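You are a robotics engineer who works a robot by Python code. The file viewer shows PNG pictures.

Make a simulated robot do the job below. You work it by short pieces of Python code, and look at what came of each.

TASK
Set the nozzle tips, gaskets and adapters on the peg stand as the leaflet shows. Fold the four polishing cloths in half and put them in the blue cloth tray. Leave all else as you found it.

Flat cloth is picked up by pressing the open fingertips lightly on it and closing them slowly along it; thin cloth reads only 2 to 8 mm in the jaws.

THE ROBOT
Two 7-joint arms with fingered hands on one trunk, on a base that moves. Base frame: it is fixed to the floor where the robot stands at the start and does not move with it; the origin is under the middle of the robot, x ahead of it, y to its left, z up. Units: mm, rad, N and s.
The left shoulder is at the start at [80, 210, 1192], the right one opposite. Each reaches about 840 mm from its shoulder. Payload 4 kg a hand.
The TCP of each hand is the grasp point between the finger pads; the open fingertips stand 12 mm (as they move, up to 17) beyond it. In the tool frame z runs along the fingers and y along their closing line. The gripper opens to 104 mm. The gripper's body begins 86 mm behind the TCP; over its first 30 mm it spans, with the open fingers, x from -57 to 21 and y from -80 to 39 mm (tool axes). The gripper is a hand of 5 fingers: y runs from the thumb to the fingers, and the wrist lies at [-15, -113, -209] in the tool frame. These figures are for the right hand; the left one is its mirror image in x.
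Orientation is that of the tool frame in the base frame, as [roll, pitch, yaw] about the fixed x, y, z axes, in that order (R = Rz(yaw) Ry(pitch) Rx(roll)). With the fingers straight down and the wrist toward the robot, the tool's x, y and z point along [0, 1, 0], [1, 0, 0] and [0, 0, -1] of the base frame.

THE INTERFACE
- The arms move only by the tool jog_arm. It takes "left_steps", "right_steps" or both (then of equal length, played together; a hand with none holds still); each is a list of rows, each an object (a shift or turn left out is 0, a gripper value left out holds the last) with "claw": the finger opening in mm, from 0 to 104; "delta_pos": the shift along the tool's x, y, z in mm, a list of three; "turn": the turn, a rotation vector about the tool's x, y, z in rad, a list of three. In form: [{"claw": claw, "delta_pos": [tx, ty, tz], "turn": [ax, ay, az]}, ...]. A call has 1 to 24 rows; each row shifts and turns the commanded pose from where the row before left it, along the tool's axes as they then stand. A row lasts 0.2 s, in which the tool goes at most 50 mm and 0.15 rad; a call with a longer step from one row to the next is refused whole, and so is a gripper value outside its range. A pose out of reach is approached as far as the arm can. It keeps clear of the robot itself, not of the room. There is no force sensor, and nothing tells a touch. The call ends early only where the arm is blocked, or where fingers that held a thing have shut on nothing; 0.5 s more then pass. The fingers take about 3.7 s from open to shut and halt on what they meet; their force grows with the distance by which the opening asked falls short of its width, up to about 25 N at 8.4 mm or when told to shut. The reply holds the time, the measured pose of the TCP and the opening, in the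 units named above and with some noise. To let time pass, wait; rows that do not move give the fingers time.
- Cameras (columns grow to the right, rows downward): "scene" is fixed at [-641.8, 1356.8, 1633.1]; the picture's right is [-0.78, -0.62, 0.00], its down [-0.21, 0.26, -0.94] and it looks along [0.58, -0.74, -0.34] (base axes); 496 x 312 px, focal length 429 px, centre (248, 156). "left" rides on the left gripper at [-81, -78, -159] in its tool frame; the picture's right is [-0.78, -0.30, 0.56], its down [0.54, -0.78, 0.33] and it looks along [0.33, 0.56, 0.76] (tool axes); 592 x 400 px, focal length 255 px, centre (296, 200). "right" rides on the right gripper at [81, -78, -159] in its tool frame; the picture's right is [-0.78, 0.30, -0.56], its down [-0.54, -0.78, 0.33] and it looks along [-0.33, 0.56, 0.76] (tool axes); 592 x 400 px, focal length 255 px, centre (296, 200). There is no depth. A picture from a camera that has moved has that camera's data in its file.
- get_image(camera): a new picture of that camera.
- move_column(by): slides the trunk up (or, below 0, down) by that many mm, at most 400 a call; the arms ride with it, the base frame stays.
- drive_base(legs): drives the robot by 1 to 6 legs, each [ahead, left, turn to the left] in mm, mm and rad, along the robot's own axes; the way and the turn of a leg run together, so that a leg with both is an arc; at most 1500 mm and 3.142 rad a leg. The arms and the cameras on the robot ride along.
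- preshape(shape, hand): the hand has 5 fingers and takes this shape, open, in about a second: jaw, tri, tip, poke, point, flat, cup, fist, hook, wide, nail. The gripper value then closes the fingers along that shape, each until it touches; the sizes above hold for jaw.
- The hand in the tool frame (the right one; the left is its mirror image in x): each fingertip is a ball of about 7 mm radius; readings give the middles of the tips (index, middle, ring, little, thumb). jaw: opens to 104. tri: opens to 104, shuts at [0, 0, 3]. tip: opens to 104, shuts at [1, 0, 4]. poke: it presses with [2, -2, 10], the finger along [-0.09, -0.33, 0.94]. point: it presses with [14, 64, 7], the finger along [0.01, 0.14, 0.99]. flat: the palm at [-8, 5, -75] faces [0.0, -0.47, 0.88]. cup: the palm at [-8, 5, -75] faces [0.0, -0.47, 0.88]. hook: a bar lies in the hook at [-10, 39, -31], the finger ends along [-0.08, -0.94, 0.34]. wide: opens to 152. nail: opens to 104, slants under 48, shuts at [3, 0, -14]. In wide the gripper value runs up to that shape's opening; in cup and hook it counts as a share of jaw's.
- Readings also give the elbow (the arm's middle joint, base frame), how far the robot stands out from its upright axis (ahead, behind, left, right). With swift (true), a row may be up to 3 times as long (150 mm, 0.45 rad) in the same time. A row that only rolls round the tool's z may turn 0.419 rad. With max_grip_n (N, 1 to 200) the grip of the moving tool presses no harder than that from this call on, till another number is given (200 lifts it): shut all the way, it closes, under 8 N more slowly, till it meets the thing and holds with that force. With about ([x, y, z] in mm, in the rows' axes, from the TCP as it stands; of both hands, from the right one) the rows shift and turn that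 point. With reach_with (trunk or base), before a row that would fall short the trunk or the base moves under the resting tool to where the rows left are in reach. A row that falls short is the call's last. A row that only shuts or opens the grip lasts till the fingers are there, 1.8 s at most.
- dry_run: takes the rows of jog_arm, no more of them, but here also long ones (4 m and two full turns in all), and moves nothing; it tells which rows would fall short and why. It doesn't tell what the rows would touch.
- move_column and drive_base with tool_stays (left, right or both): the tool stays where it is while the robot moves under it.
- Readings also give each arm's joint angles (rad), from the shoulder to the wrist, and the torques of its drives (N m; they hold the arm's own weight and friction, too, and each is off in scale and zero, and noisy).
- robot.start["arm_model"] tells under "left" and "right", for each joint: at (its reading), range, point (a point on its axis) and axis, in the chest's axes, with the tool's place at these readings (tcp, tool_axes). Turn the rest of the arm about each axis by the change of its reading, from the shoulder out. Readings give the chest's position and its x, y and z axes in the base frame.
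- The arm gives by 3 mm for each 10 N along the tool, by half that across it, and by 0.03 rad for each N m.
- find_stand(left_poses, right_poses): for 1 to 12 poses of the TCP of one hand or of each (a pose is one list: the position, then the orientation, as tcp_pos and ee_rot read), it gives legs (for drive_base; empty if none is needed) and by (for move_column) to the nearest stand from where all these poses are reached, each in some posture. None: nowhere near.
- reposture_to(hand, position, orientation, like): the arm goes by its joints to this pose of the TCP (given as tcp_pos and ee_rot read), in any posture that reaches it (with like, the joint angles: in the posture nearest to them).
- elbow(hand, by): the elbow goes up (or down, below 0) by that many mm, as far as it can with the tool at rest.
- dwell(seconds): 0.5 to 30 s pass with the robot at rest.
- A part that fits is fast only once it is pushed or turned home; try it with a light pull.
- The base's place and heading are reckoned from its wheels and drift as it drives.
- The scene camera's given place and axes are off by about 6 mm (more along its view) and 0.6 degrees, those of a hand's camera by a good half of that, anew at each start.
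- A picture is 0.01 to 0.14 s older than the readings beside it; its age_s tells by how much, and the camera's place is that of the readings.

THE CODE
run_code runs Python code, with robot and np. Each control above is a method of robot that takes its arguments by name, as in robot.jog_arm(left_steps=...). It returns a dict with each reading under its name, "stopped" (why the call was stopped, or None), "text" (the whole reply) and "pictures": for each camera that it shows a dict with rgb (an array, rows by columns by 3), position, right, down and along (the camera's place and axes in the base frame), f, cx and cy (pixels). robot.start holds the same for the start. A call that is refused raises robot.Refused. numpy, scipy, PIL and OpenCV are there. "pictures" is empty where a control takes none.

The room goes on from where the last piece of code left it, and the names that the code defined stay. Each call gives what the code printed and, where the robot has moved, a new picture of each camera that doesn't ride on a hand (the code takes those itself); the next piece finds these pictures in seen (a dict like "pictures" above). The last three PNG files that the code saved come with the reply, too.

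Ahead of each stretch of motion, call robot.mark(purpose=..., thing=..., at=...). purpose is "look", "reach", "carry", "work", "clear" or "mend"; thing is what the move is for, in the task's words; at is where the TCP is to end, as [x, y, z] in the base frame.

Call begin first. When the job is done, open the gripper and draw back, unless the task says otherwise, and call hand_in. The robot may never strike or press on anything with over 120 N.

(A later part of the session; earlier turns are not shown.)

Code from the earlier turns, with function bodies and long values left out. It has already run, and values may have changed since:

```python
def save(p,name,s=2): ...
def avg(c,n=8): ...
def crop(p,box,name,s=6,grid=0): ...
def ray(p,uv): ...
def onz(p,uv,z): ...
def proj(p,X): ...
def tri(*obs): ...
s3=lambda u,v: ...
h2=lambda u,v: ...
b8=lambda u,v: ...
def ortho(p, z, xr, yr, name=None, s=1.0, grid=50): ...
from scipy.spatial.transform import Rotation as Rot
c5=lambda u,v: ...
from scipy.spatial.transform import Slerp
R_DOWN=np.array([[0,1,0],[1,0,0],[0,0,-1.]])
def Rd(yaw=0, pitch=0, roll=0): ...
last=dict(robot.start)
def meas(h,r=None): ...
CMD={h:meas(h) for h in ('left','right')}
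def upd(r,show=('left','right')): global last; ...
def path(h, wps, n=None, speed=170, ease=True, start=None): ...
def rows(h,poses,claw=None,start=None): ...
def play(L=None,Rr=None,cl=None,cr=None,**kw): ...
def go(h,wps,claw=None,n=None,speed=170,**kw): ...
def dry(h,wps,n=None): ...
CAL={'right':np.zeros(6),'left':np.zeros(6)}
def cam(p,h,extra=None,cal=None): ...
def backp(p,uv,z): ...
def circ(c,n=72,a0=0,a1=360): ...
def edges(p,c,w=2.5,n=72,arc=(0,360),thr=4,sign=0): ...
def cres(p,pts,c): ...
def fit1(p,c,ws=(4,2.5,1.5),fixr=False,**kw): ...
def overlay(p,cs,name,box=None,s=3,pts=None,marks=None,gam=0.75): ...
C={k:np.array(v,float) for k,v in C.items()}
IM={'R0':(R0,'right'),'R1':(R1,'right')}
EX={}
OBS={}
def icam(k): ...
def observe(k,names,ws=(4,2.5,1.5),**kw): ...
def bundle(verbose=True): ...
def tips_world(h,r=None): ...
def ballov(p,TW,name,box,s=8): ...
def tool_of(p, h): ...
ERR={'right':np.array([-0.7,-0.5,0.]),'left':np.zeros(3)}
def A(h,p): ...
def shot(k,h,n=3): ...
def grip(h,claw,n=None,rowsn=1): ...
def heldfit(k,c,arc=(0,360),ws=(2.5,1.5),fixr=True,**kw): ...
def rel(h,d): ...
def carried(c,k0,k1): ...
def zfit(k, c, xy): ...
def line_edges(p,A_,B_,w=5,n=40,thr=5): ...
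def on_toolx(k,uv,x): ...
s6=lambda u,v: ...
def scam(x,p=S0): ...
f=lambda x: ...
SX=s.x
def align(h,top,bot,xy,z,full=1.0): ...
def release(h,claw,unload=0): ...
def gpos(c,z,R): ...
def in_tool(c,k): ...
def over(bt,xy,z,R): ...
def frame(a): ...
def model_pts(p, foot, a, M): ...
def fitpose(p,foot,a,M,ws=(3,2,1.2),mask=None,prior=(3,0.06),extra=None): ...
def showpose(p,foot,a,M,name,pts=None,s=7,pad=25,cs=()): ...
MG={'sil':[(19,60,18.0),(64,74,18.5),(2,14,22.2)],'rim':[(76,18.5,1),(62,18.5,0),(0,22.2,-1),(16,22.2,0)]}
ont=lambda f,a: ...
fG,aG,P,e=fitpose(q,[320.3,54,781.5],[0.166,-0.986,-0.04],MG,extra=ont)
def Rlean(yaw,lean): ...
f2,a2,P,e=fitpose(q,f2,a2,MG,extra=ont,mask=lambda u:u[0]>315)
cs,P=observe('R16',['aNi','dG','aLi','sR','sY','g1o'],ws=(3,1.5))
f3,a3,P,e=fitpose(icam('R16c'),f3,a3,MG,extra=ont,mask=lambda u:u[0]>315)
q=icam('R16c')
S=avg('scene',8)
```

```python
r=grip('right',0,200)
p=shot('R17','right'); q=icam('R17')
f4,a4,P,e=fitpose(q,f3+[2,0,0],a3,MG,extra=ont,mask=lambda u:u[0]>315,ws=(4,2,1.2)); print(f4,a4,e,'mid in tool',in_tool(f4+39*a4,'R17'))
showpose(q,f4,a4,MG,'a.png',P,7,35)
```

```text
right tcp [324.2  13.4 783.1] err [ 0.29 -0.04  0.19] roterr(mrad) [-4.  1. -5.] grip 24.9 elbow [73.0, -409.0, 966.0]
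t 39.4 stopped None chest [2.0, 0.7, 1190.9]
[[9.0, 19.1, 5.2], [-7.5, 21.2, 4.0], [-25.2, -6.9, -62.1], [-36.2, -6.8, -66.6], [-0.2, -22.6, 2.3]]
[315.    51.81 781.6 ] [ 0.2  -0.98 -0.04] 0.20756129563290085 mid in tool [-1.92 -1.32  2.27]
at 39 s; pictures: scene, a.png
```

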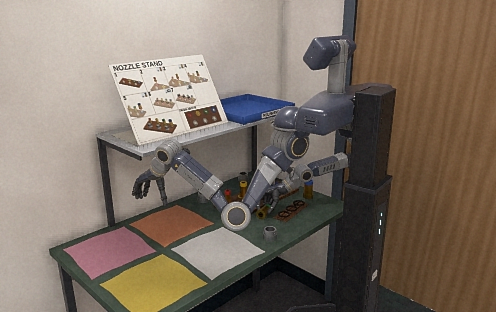

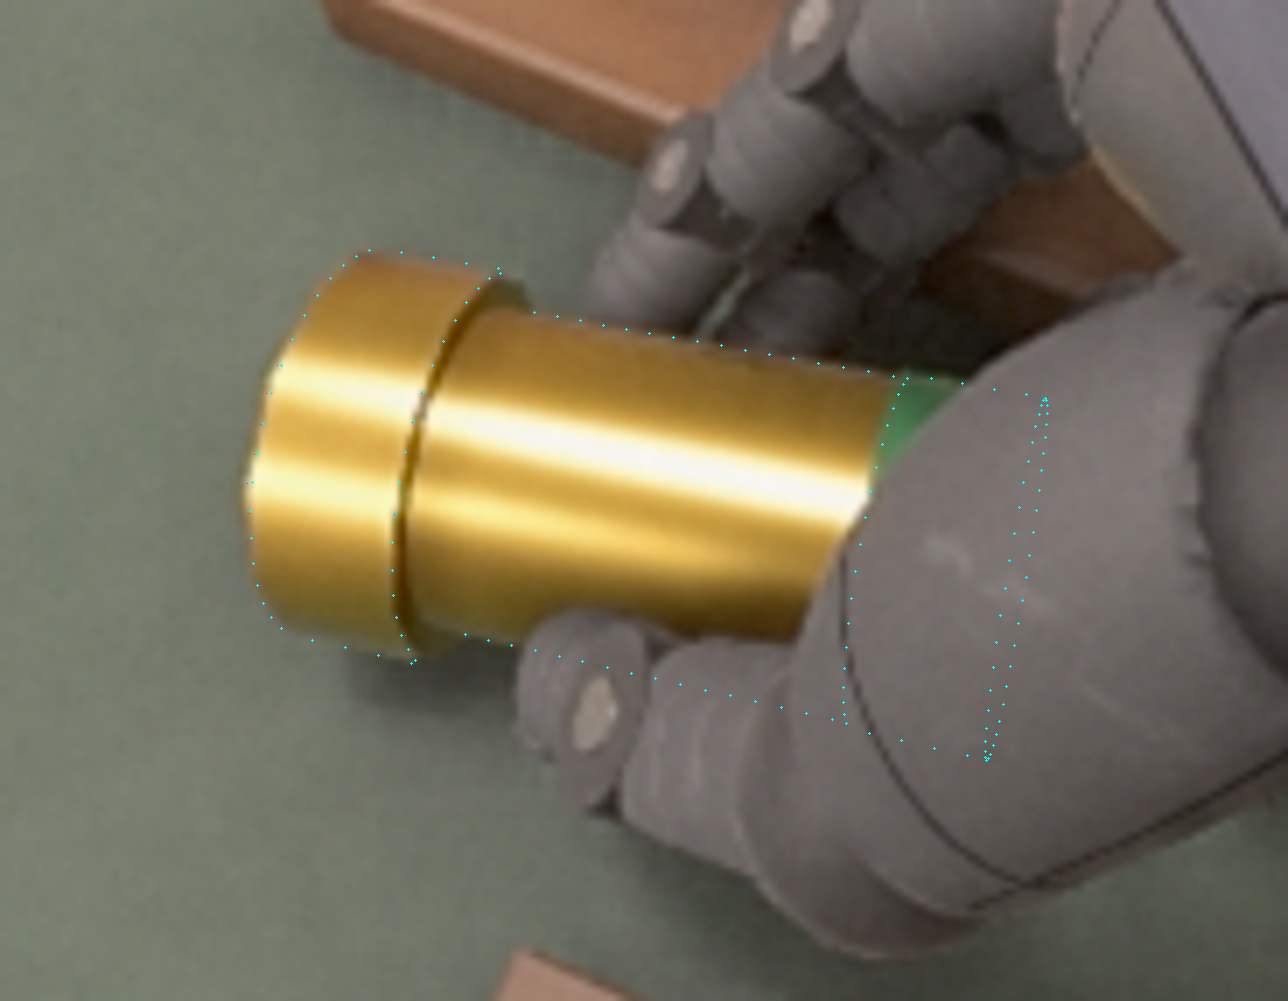

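```python
ft4=in_tool(f4,'R17'); at4=tool_of(IM['R17'][0],'right')[1].T@a4
robot.mark(purpose='mend',thing='green nozzle tip',at=[483,-154,816])
r=go('right',[(rel('right',(0,0,20)),None)],n=4)
def inhand(k,ft,at,M,mask=None,ws=(3,2,1.2),prior=(2,0.06),name='a.png'):
    tp,TR=tool_of(IM[k][0],IM[k][1]); q=cam(IM[k][0],IM[k][1])
    f,a,P,e=fitpose(q,tp+TR@ft,TR@at,M,mask=mask,ws=ws,prior=prior); showpose(q,f,a,M,name,P,7,35)
    f_,a_=TR.T@(f-tp),TR.T@a; print('foot in tool',f_,'shift',f_-ft,'axis',a_,'turn deg',np.degrees(np.cross(at,a_)),'res',round(e,2)); return f_,a_,f,a
p=shot('R18','right'); print(r['right_fingertips'])
mk=lambda u:(u[0]>318) or (u[0]>272 and u[1]>255)
ft5,at5,f5,a5=inhand('R18',ft4,at4,MG,mk)
```

```text
right tcp [323.9  13.8 803.2] err [-0.01  0.36  0.29] roterr(mrad) [-4.  1. -5.] grip 23.2 elbow [73.0, -412.0, 968.0]
t 40.5 stopped None chest [2.2, 0.8, 1190.9]
[[9.1, 19.1, 3.2], [-9.9, 20.7, 4.5], [-24.8, -4.7, -64.9], [-36.2, -5.6, -69.1], [-0.8, -22.2, 2.3]]
foot in tool [21.71 -1.14 35.01] shift [-5.03  0.93  6.29] axis [-0.66  0.04 -0.75] turn deg [ 0.67 -6.26 -0.9 ] res 0.29
at 40 s; pictures: scene, a.png
```

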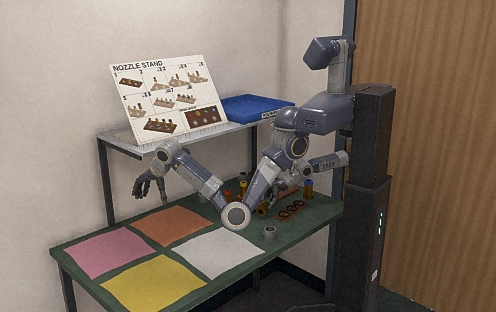

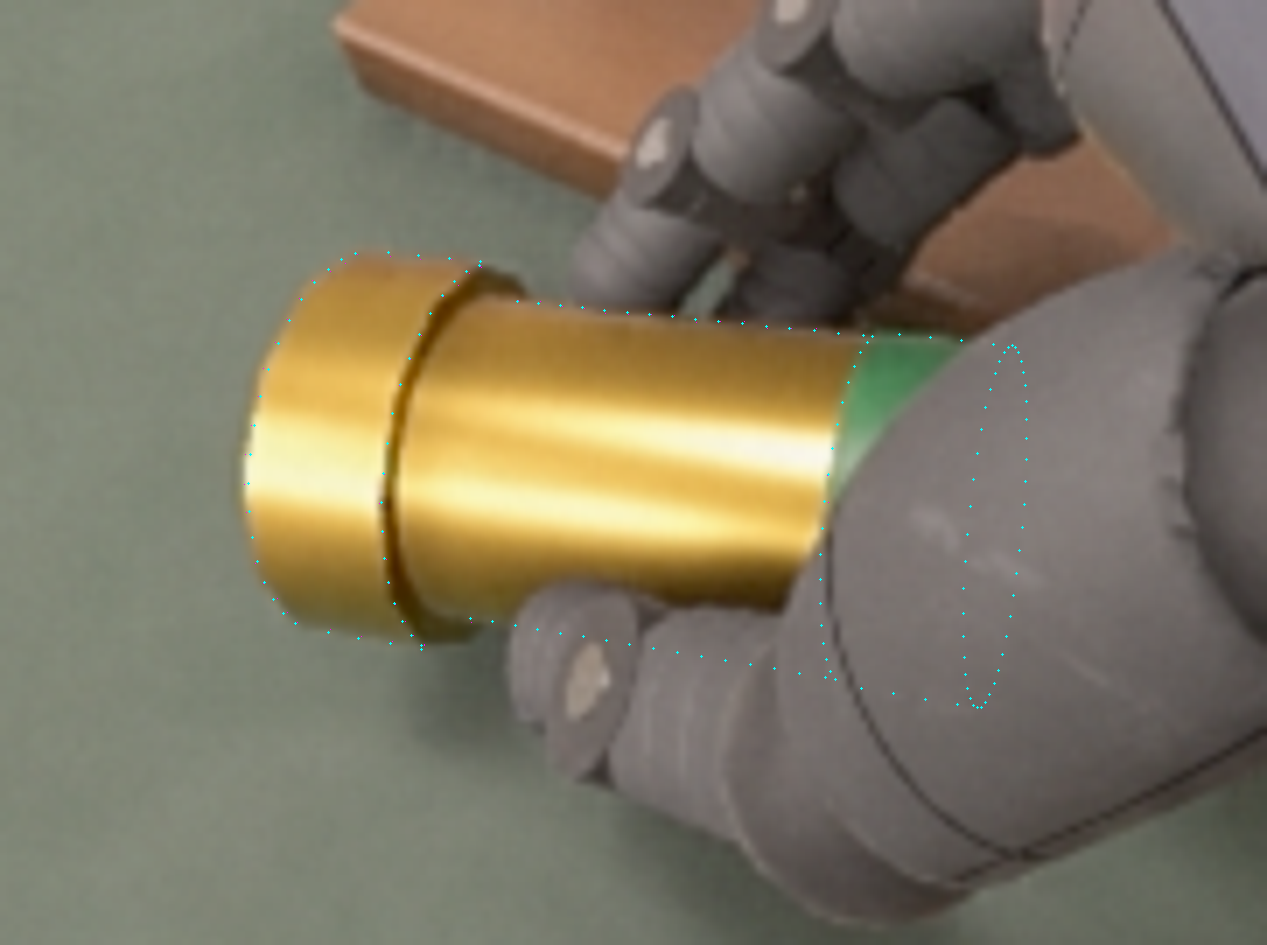

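```python
def upright(at,yaw):
    # tool orientation with held axis 'at' vertical and closing line at this yaw
    y=np.array([0,1.,0]); y=y-at*(y@at); y/=np.linalg.norm(y); Bt=np.stack([y,np.cross(at,y),at],1)
    c,s=np.cos(np.radians(yaw)),np.sin(np.radians(yaw)); Bw=np.array([[c,-s,0],[s,c,0],[0,0,1]]); return Bw@Bt.T
RU=upright(at5,70); print(RU[:,2])
Rm=Slerp([0,1],Rot.from_matrix([CMD['right'][1],RU]))(0.5).as_matrix()
r=go('right',[((324,14,828),Rm),((328,0,840),RU)],n=16)
p=shot('R19','right'); print(r['right_fingertips'],r['right_joint angles'])
ft6,at6,f6,a6=inhand('R19',ft5,at5,MG,mk,ws=(4,3,2,1.2)); print(f6,a6); save(p,'b.png',2)
```

```text
[ 0.63 -0.2  -0.75]
right tcp [328.4   0.6 841. ] err [0.4 0.6 1. ] roterr(mrad) [-6.  3. -1.] grip 23.5 elbow [196.0, -364.0, 961.0]
t 44.0 stopped None chest [2.3, 1.1, 1191.4]
[[9.1, 19.1, 3.2], [-9.3, 21.5, 4.3], [-24.8, -4.7, -64.9], [-36.2, -5.6, -69.1], [0.1, -23.2, 2.5]] [0.85, 0.649, -2.332, 2.152, -0.421, -1.265, 0.283]
foot in tool [23.21 -0.67 35.57] shift [1.51 0.46 0.57] axis [-0.68  0.04 -0.73] turn deg [-0.06  1.73  0.14] res 0.25
[333.54   0.07 799.  ] [ 0.03 -0.01  1.  ]
at 44 s; pictures: scene, a.png, b.png
```

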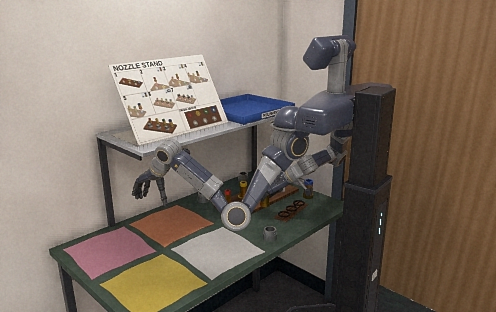

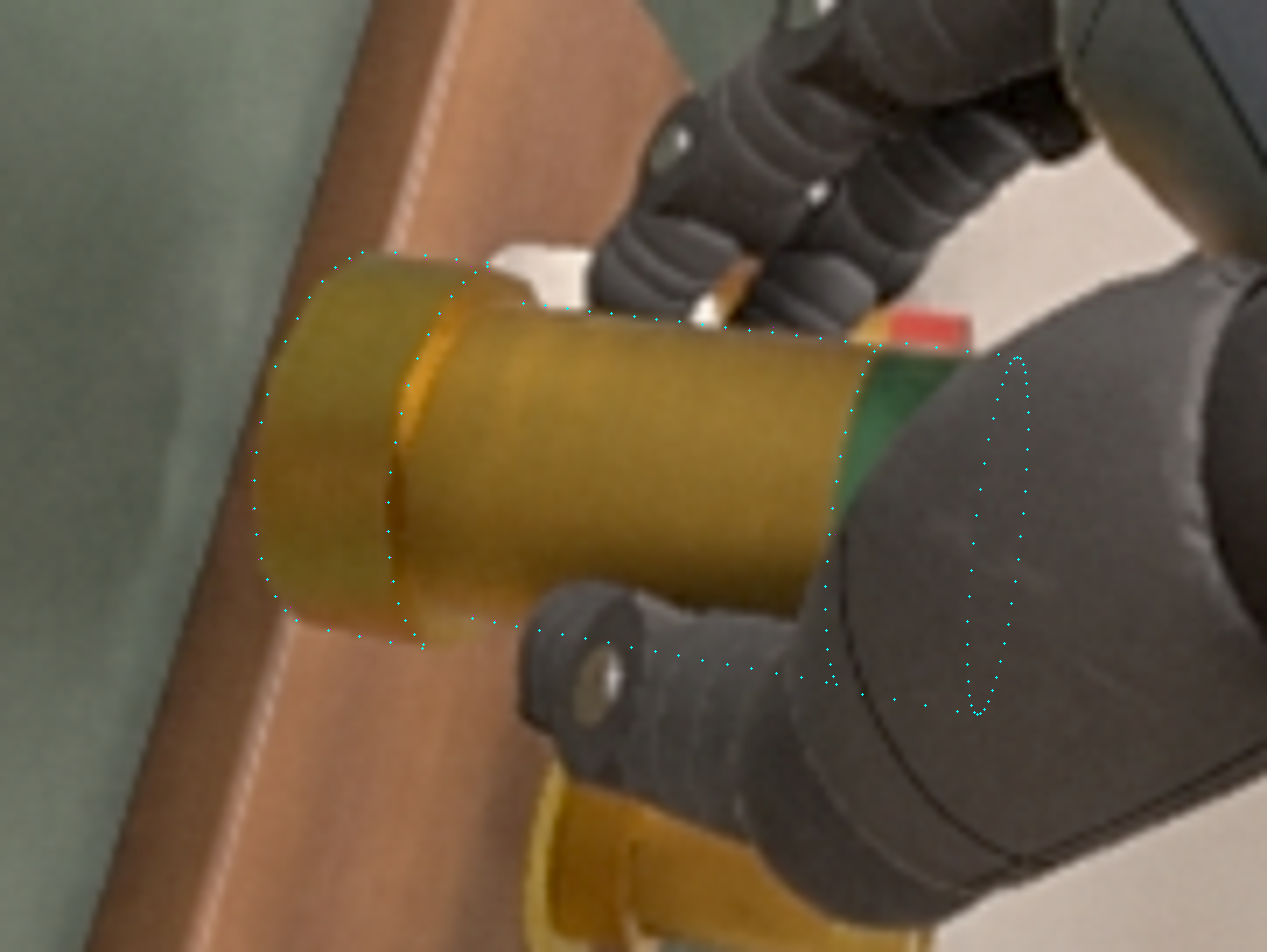

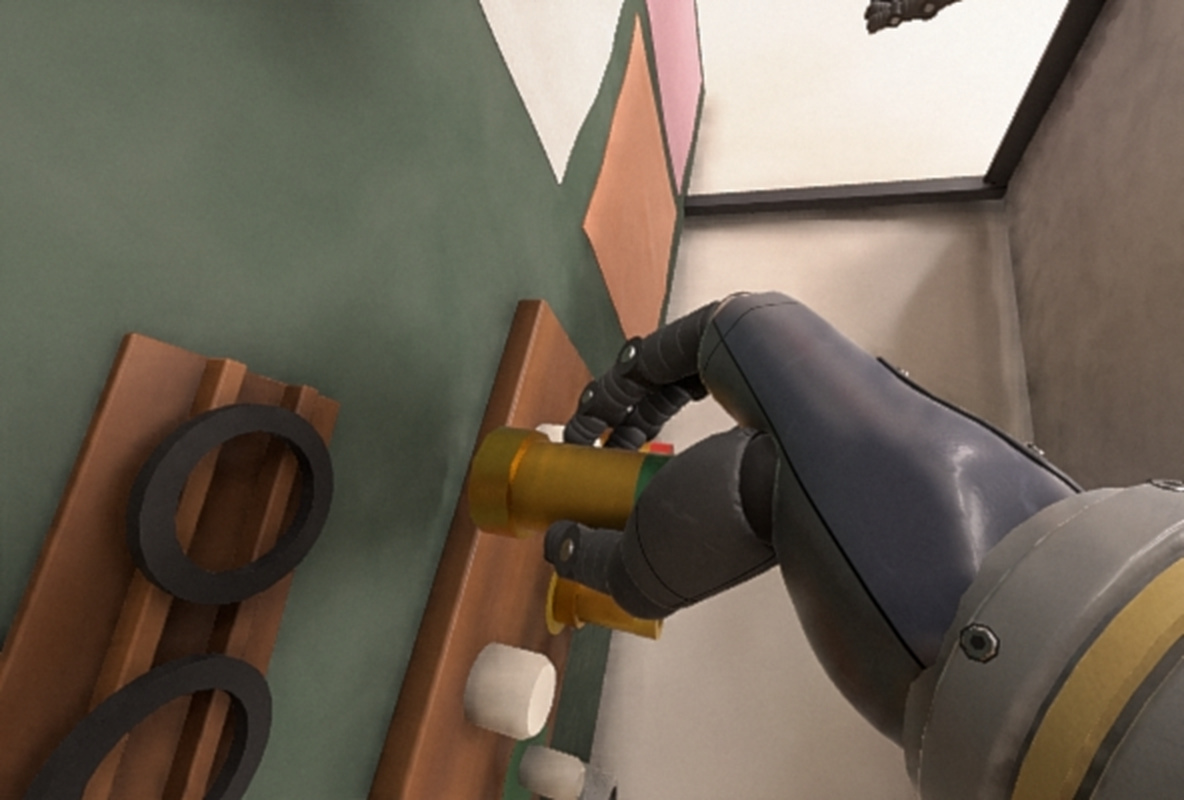

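```python
# joint fit of model sizes on the lying views (pose tied to the table), then reuse
def model_from(d): 
    rb,rc,rf,hf,hc=d
    return {'sil':[(19,58,rb),(64,74,rc),(2,14,rf)],'rim':[(76,rc,1),(hc,rc,0),(0,rf,-1),(hf,rf,0)]}
def width(k,f,a,hs=(20,24,28,32),rb=18):
    q=cam(IM[k][0],IM[k][1]); M={'sil':[(hs[0],hs[-1],rb)],'rim':[]}; X,T=model_pts(q,f,a,M); n=len(X)//2; out=[]
    for S_ in (X[:n],X[n:]):
        P=line_edges(q,S_[0],S_[-1],w=2.5,n=15,thr=3); out.append(P)
    # angle between the two tangent planes -> radius/distance
    ds=[]
    for P in out:
        d=np.array([ray(q,u)[1] for u in P]); d=d-np.outer(d@a,a); d/=np.linalg.norm(d,axis=1)[:,None]; ds.append(np.median(d,0))
    ang=np.arccos(ds[0]@ds[1]/np.linalg.norm(ds[0])/np.linalg.norm(ds[1])); w=q['position']-f; D=np.linalg.norm(w-a*(w@a))
    return D,D*np.sin(ang/2)
for k,f,a,hs in [('R14b',fG,aG,(20,58)),('R15',f2,a2,(19,24)),('R16',np.array([316.93,53.81,781.96]),a3,(20,45)),('R17',f4,a4,(19,23)),('R18',f5,a5,(19,23)),('R19',f6,a6,(19,23))]:
    print(k,width(k,f,a,hs))
S=avg('scene',12); sc=scam(SX,S)
X,T=model_pts(sc,f6,a6,MG); overlay(sc,[np.r_[C['sY']],np.r_[C['sR']],C['aNi'],C['g1o']],'a.png',(220,165,310,235),14,proj(sc,X),gam=0.6)
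```

```text
R14b (np.float64(281.93531962913676), np.float64(18.04893678779579))
R15 (np.float64(229.59164270190624), np.float64(17.799790731932355))
R16 (np.float64(192.57147979022872), np.float64(18.571412890935733))
R17 (np.float64(191.2469113374549), np.float64(18.03391170571918))
R18 (np.float64(190.26983955353936), np.float64(18.230816384869218))
R19 (np.float64(192.50847465456422), np.float64(17.80802337180707))
at 44 s; pictures: a.png
```

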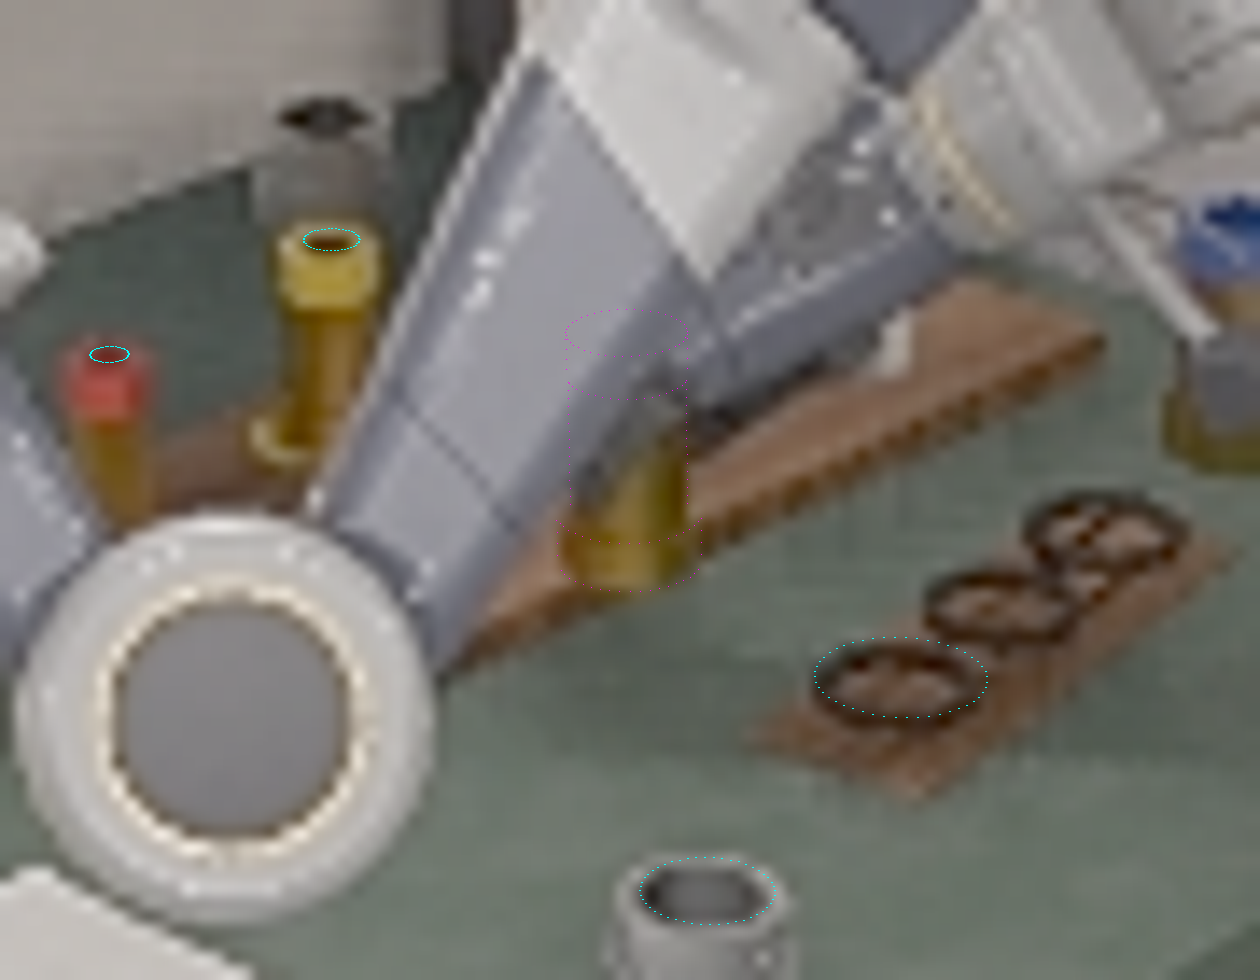

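```python
tp,TR=tool_of(IM['R19'][0],'right'); ft6c=ft6+TR.T@np.array([-1.0,0,0])
RU=upright((at6*2+at5)/np.linalg.norm(at6*2+at5),70)
ERR['right']=np.array([0.2,0.4,0.9])
tg=over(ft6c,C['dG'][:2],818,RU); print(tg)
r=go('right',[((340,-12,866),RU),((405,-90,870),RU),((465,-143,866),RU),(A('right',tg),RU)],speed=120)
p=shot('R20','right'); print(r['right_fingertips'])
ft7,at7,f7,a7=inhand('R20',ft6,at6,MG,mk); print(f7,a7)
q=icam('R20'); x,y=C['dG'][:2]
overlay(q,[C['dG'],[x,y,777.5,10.2],[x,y,810,8],[x,y,807,10.2],C['dY'],C['dB']],'b.png',(150,130,350,400),4)
```

```text
[ 477.06 -152.09  859.97]
right tcp [ 477.3 -153.1  859.6] err [ 0.44 -0.61  0.53] roterr(mrad) [-0. -1. -1.] grip 8.4 elbow [182.1, -479.0, 1104.0]
t 46.5 stopped stopped in row 11 (right hand): the held thing left the tool; the commanded pose is now the measured one chest [2.6, 0.4, 1191.5]
time_s: 46.5
left_tcp_pos: [476.5, 475.8, 968.4]
left_ee_rot: [-3.14, 0.002, 1.571]
left_grip_width: 103.5
left_shape: jaw
left_fingertips: [[-6.0, 58.0, 2.8], [10.9, 59.4, 3.8], [27.7, 59.6, -0.2], [43.2, 56.8, -18.7], [0.0, -59.2, 2.7]]
left_joint angles: [1.218, 0.862, -0.637, 1.564, 0.826, -1.609, -0.293]
left_joint torques: [0.55, 11.37, 3.82, 4.2, 0.18, 0.89, -0.07]
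left_elbow: [144.0, 418.0, 984.0]
right_tcp_pos: [477.3, -153.1, 859.6]
right_ee_rot: [3.092, 0.736, 2.758]
right_grip_width: 8.4
right_shape: tri
right_fingertips: [[8.3, 7.3, 3.3], [-9.6, 6.3, 0.8], [-25.0, -5.4, -61.7], [-36.6, -6.6, -66.8], [0.8, -2.0, -0.9]]
right_joint angles: [1.148, 1.241, -2.121, 2.007, 0.091, -0.557, 0.211]
right_joint torques: [-0.12, 5.14, 5.17, 1.95, -0.86, 0.23, 0.1]
right_elbow: [182.1, -479.0, 1104.0]
right joints allow a turn about the tool's z of: [3.84, -0.524]
trunk travel left (down, up): [-567.0, 273.0]
robot x, y, heading: [2.1, 0.3, 0.003]
stands out: [550.0, 270.0, 540.0, 540.0]
chest position: [2.6, 0.4, 1191.5]
chest axes: [[1.0, 0.0, -0.0022], [0.0, 1.0, -0.0003], [0.0022, 0.0003, 1.0]]
stopped in row 11 (right hand): the held thing left the tool; the commanded pose is now the measured one
[[8.3, 7.3, 3.3], [-9.6, 6.3, 0.8], [-25.0, -5.4, -61.7], [-36.6, -6.6, -66.8], [0.8, -2.0, -0.9]]
foot in tool [21.46  3.6  35.81] shift [-1.75  4.27  0.24] axis [-0.67 -0.06 -0.74] turn deg [-4.05 -0.95  3.7 ] res 0.25
[ 486.01 -150.23  818.91] [-0.04 -0.09  1.  ]
at 47 s; pictures: scene, a.png, b.png
```

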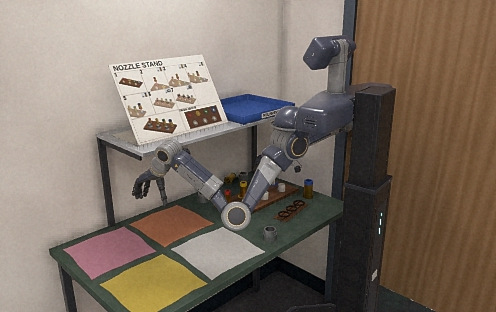

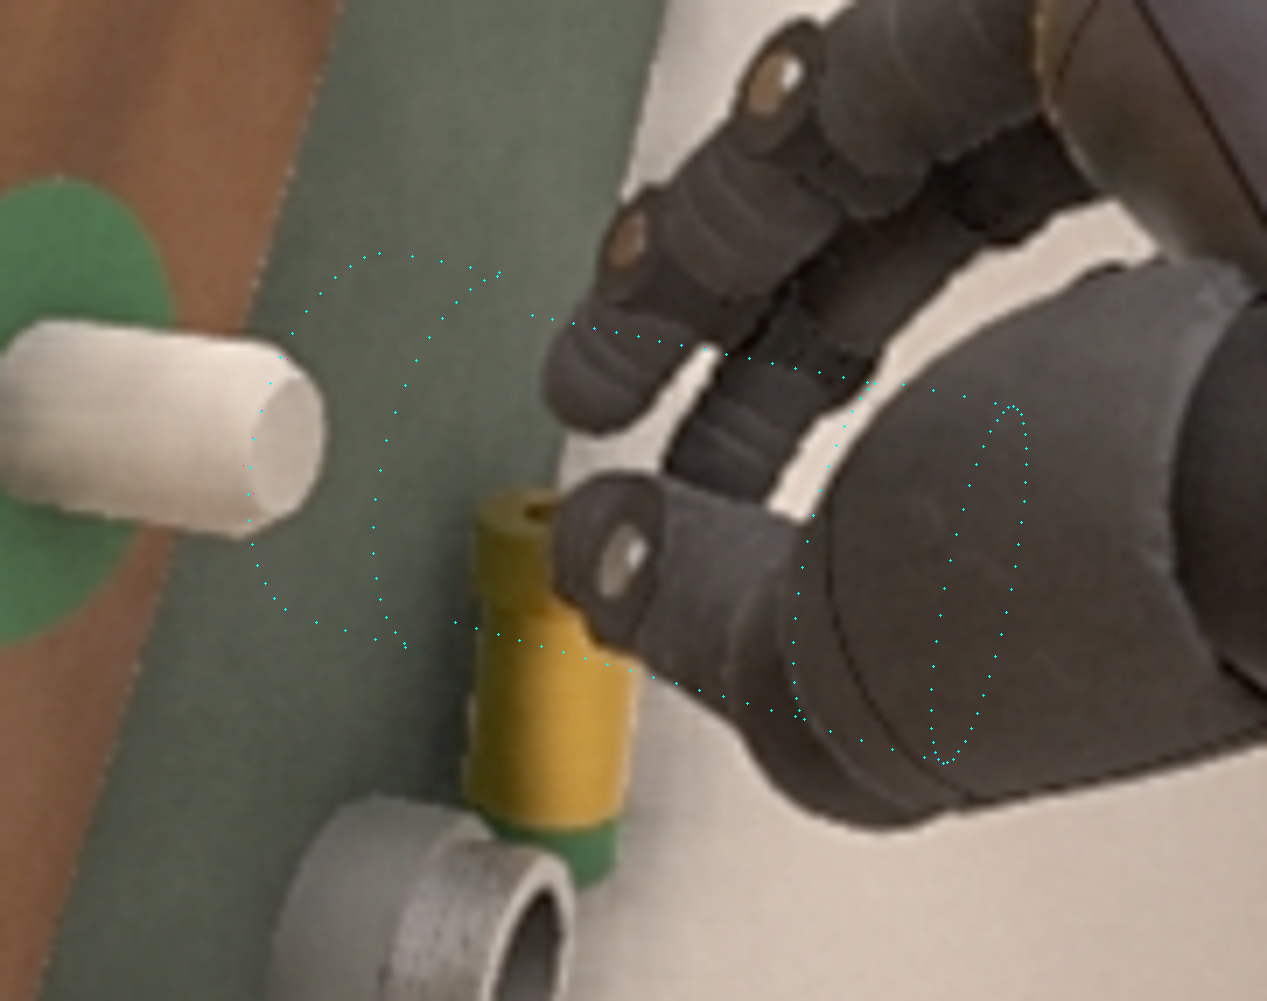

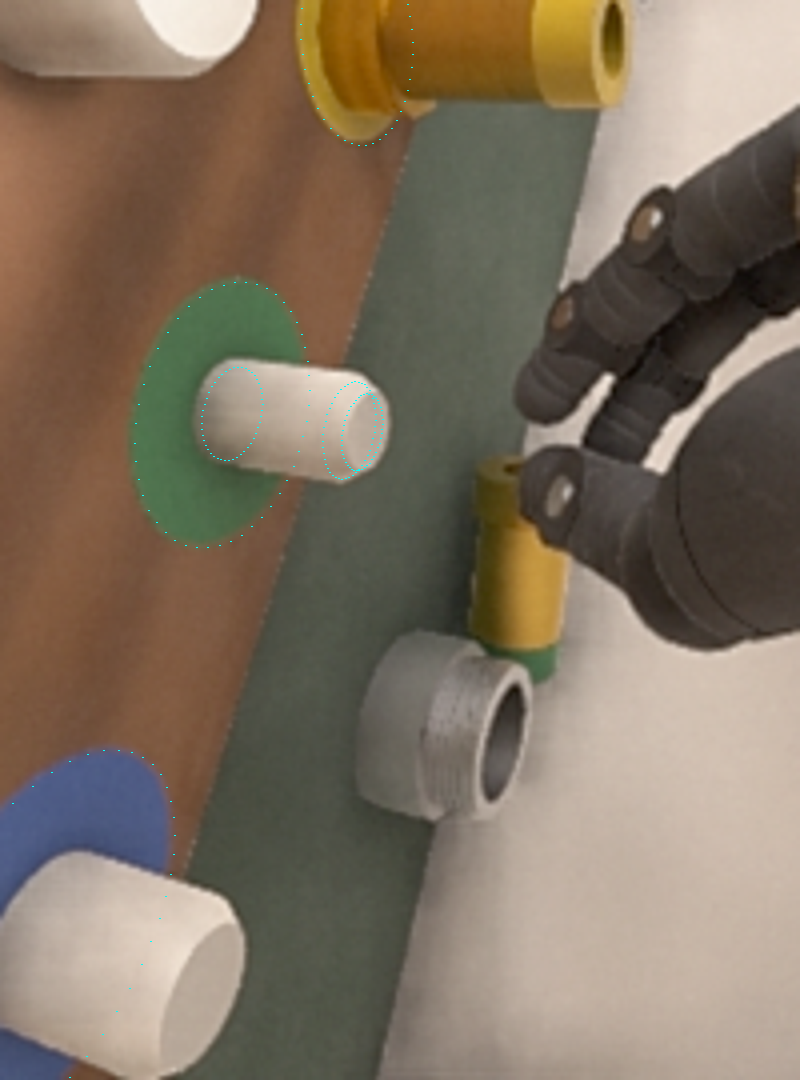

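```python
CMD['right']=meas('right'); ERR['right']=np.zeros(3)
p=shot('R21','right',4); q=icam('R21'); save(p,'a.png',2)
for n in ['dG','sY','aRi','dB']: print(n,fit1(q,C[n],(3,1.5))[0]-C[n])
overlay(q,[C['aRi']],'b.png',(225,225,315,345),9)
S=avg('scene',12); sc=scam(SX,S); overlay(sc,[C['sY'],C['sR'],C['aRi'],C['aLi']],'c.png',(190,155,310,235),11,gam=0.55)
```

```text
dG [-1.7   0.46  0.   -0.09]
sY [-2.65 -0.91  0.   -0.3 ]
aRi [-1.71 -2.23  0.   -0.64]
dB [-1.57  0.64  0.   -0.2 ]
at 47 s; pictures: a.png, b.png, c.png
```

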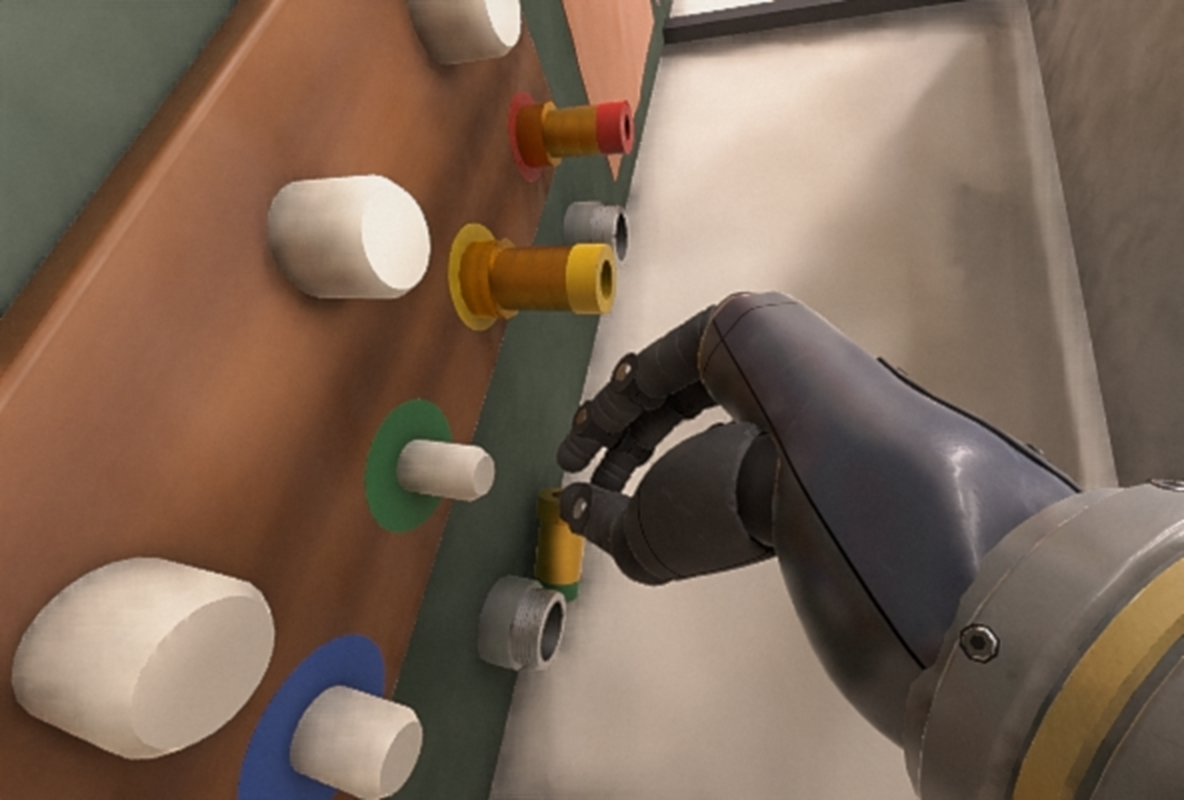

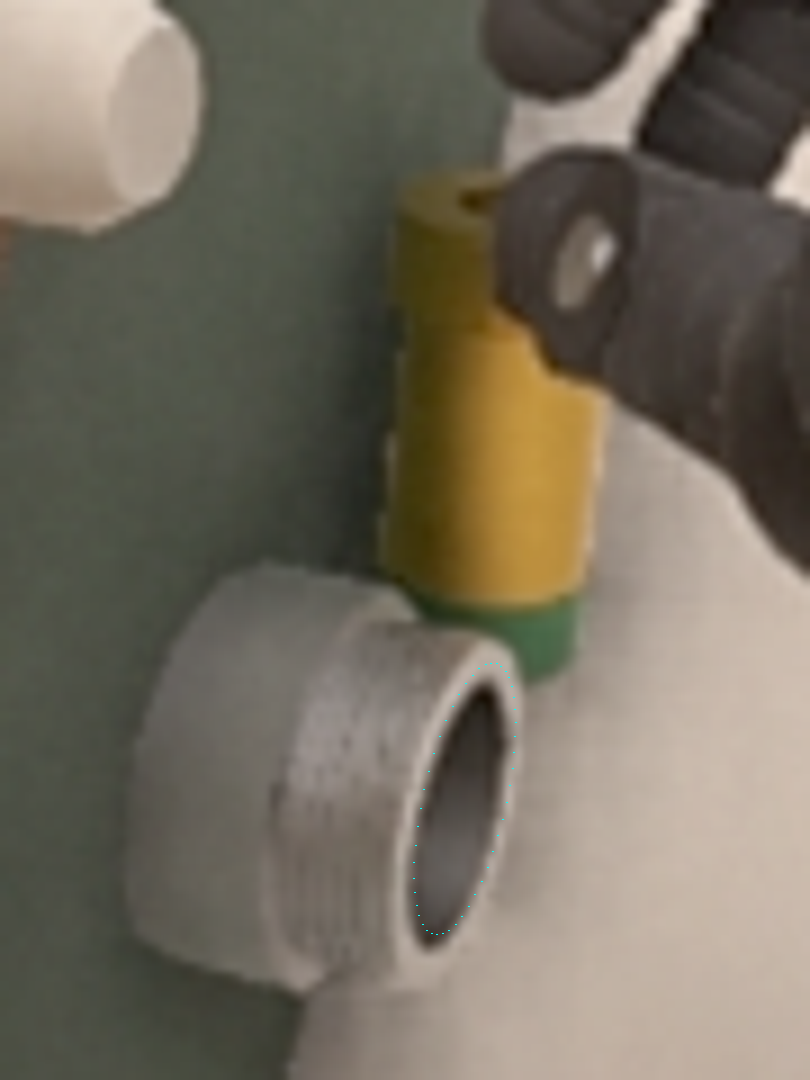

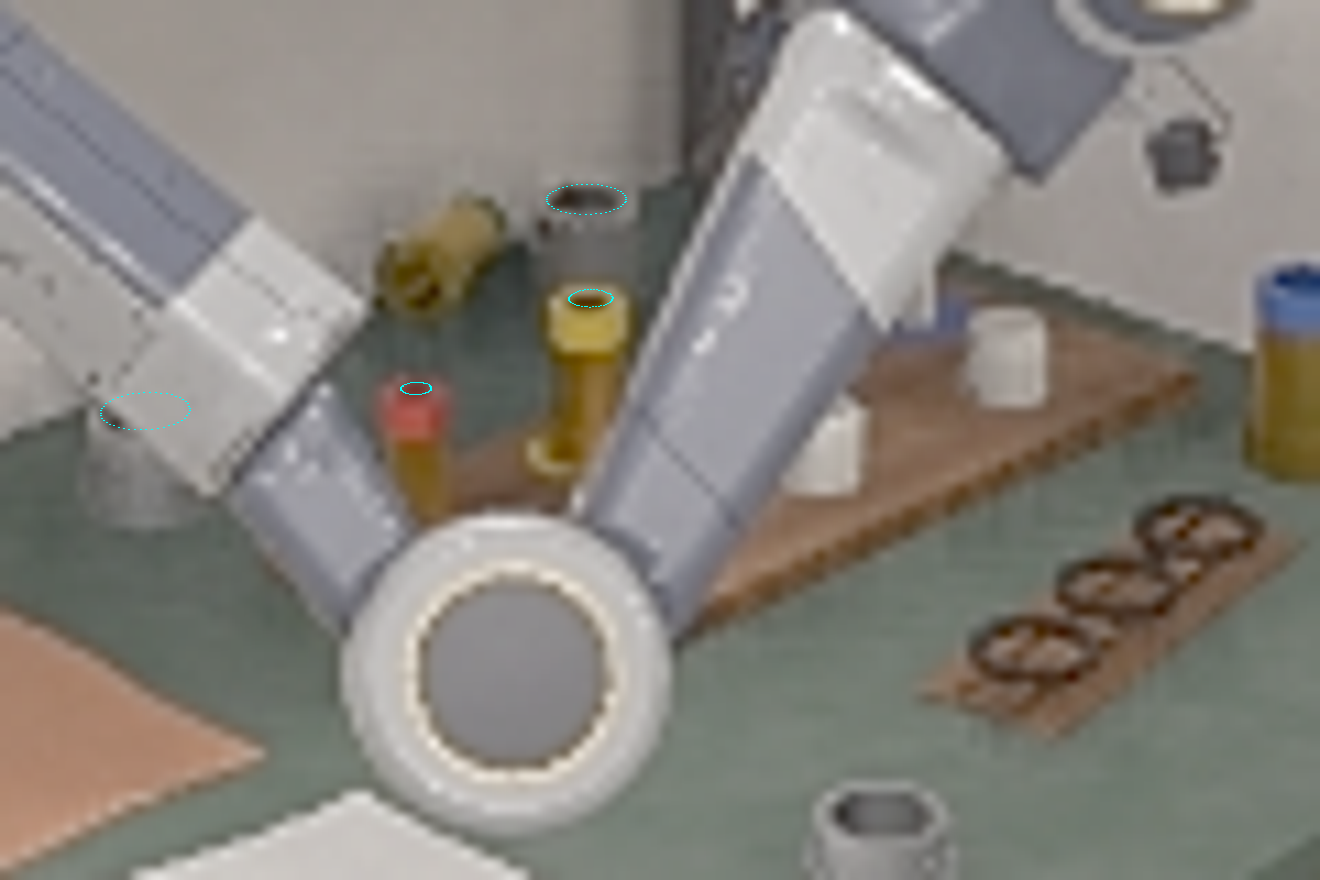

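```python
cs,P=observe('R21',['dG','dB','sY','sR','aRi','aLi'],ws=(2,1.2)); bundle(); print(EX['R21'][:3]*1000,EX['R21'][3:])
q=icam('R21')
print(tri((q,np.array([277.3,246.7])),(sc,np.array([227.6,180.2]))),tri((q,np.array([279,297.8])),(sc,np.array([233,174.7]))))
f0=tri((q,np.array([277.3,246.7])),(sc,np.array([227.6,180.2])))[0]; e0=tri((q,np.array([279,297.8])),(sc,np.array([233,174.7])))[0]
mk2=lambda u:(u[0]>278 and u[1]<268) or (u[1]>288 and u[0]<281)
fW,aW,P,e=fitpose(q,f0,e0-f0,MG,mask=mk2,extra=ont,prior=(4,0.15)); print(fW,aW,e,fW+76*aW)
showpose(q,fW,aW,MG,'a.png',P,9,15)
overlay(sc,[C['aRi']],'b.png',(210,160,255,195),24,proj(sc,model_pts(sc,fW,aW,MG)[0]),gam=0.5)
```

```text
R21 dG [ 480.94 -153.11  777.36   28.84] 60 0.18
R21 dB [ 469.75 -252.53  777.35   31.53] 41 0.19
R21 sY [491.68 -55.23 845.89   8.86] 72 0.13
R21 sR [502.13  44.44 837.86   5.97] 72 0.17
R21 aRi [ 634.43 -230.08  799.66   17.87] 72 0.15
R21 aLi [632.52  67.34 799.71  17.55] 72 0.16
right cal mrad [ 1.43 -1.32  9.85] mm [-0.43  3.46 -0.98]
left cal mrad [-0. -0.  0.] mm [-0.  0. -0.]
R21 [ 1.18 -0.93  2.11] [ 0.7  -0.38 -0.45]
R4 [ 0.51  1.38 -0.64] [-0.05  0.08 -0.21]
R7 [-1.08 -0.07 -1.2 ] [-0.09  0.07  0.68]
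R9 [ 0.6   0.45 -1.77] [ 0.09 -0.16 -0.15]
aLi [634.87  68.15 799.59  18.61]
aLo [634.83  68.2  799.62  23.62]
aNi [195.06 153.22 799.6   18.54]
aRi [ 635.22 -229.21  799.42   18.52]
dB [ 470.13 -253.26  777.13   31.7 ]
dG [ 481.54 -153.73  777.09   28.95]
dR [504.71  45.35 777.13  23.59]
dY [493.19 -54.24 777.08  26.61]
g1i [248.2  -23.93 775.24  18.61]
g1o [248.   -24.07 775.2   26.17]
sR [503.87  45.5  837.51   6.09]
sY [494.38 -54.47 844.98   9.17]
tRi [ 584.52 -138.67  819.62    6.15]
tYi [ 667.14 -119.74  827.64    9.2 ]
worst [(np.float64(0.38), ('R21', 'aLi')), (np.float64(0.42), ('R15', 'g1i')), (np.float64(0.5), ('R21', 'aRi')), (np.float64(0.53), ('R14', 'g1i'))]
[ 1.18 -0.93  2.11] [ 0.7  -0.38 -0.45]
(array([ 663.7, -140.9,  776.3]), [[2.0, 0.8], [0.1, 0.6]]) (array([ 690.4, -214.1,  779.9]), [[-0.5, -0.2], [-0.0, -0.2]])
[ 662.37 -139.99  782.22] [ 0.34 -0.94 -0.06] 0.302333411485989 [ 688.49 -211.21  777.47]
at 47 s; pictures: a.png, b.png
```

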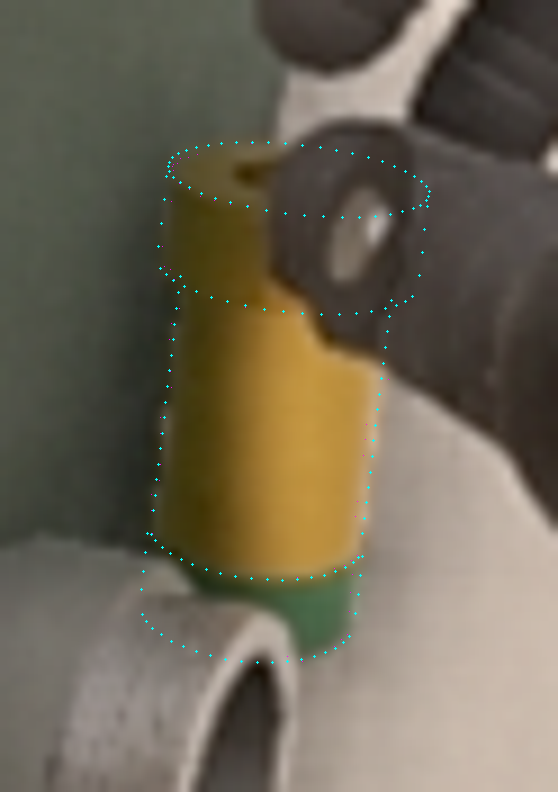

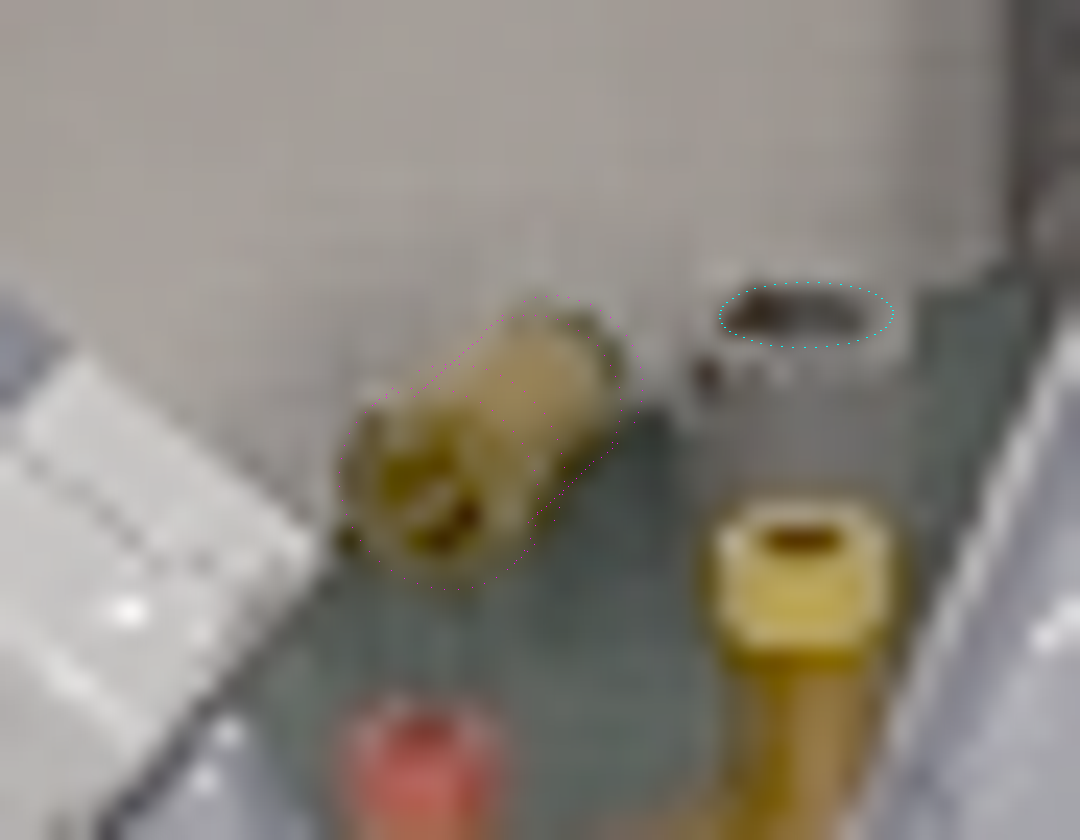

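```python
for k in [('R21','aRi'),('R21','sY'),('R21','aLi'),('R14','g1i'),('R15','g1i')]: OBS.pop(k,None)
bundle(False); print(CAL['right'][:3]*1000,CAL['right'][3:],C['dG'],C['dB'])
q=icam('R21'); fW,aW,P,e=fitpose(q,fW,aW,MG,mask=mk2,extra=ont,prior=(4,0.15)); print(fW,aW)
def Rg(yaw,pitch,lean): return (Rot.from_euler('z',yaw,degrees=True)*Rot.from_euler('y',-pitch,degrees=True)*Rot.from_euler('x',lean,degrees=True)).as_matrix()@R_DOWN
yW=np.degrees(np.arctan2(aW[0],-aW[1])); RW=Rg(yW,25,-15); gW=fW+31*aW-RW@np.array([0,0,3.5]); print(yW,gW)
wp=[((540,-156,862),Slerp([0,1],Rot.from_matrix([CMD['right'][1],RW]))(0.45).as_matrix()),(gW+[-12,2,48],RW)]
dry('right',wp+[(gW,RW)],n=20)
robot.mark(purpose='mend',thing='green nozzle tip',at=gW.round().tolist())
r=go('right',wp,claw=46,n=13)
p=shot('R22','right'); q=icam('R22'); print(r['right_joint angles'])
fW2,aW2,P,e=fitpose(q,fW,aW,MG,mask=lambda u:u[0]>312 or (u[0]>266 and u[1]>270),extra=ont,prior=(4,0.15),ws=(5,3,2,1.2)); print(fW2,aW2,e)
showpose(q,fW2,aW2,MG,'a.png',P,6,50); save(p,'b.png',2)
```

```text
[-0.35 -2.98  8.92] [ 0.06  2.53 -0.56] [ 482.16 -153.55  777.37   28.93] [ 470.81 -253.21  777.31   31.7 ]
[ 664.49 -140.68  782.4 ] [ 0.33 -0.94 -0.06]
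19.507489093374932 [ 673.17 -169.46  783.49]
every row is in reach
right fingertips at the last pose, as now bent (base frame): [[681.0, -158.0, 782.0], [684.0, -176.0, 786.0], [645.0, -189.0, 836.0], [644.0, -199.0, 844.0], [667.0, -172.0, 778.0]]
right tcp [ 660.5 -166.4  831.2] err [-0.67  1.06 -0.29] roterr(mrad) [2. 3. 1.] grip 42.9 elbow [222.0, -369.0, 979.0]
t 49.7 stopped None chest [2.9, 0.8, 1190.5]
[0.749, 0.798, -1.45, 1.346, -0.016, -0.592, 0.674]
[ 664.68 -140.92  781.65] [ 0.34 -0.94 -0.04] 0.2802936953059032
at 50 s; pictures: scene, a.png, b.png
```

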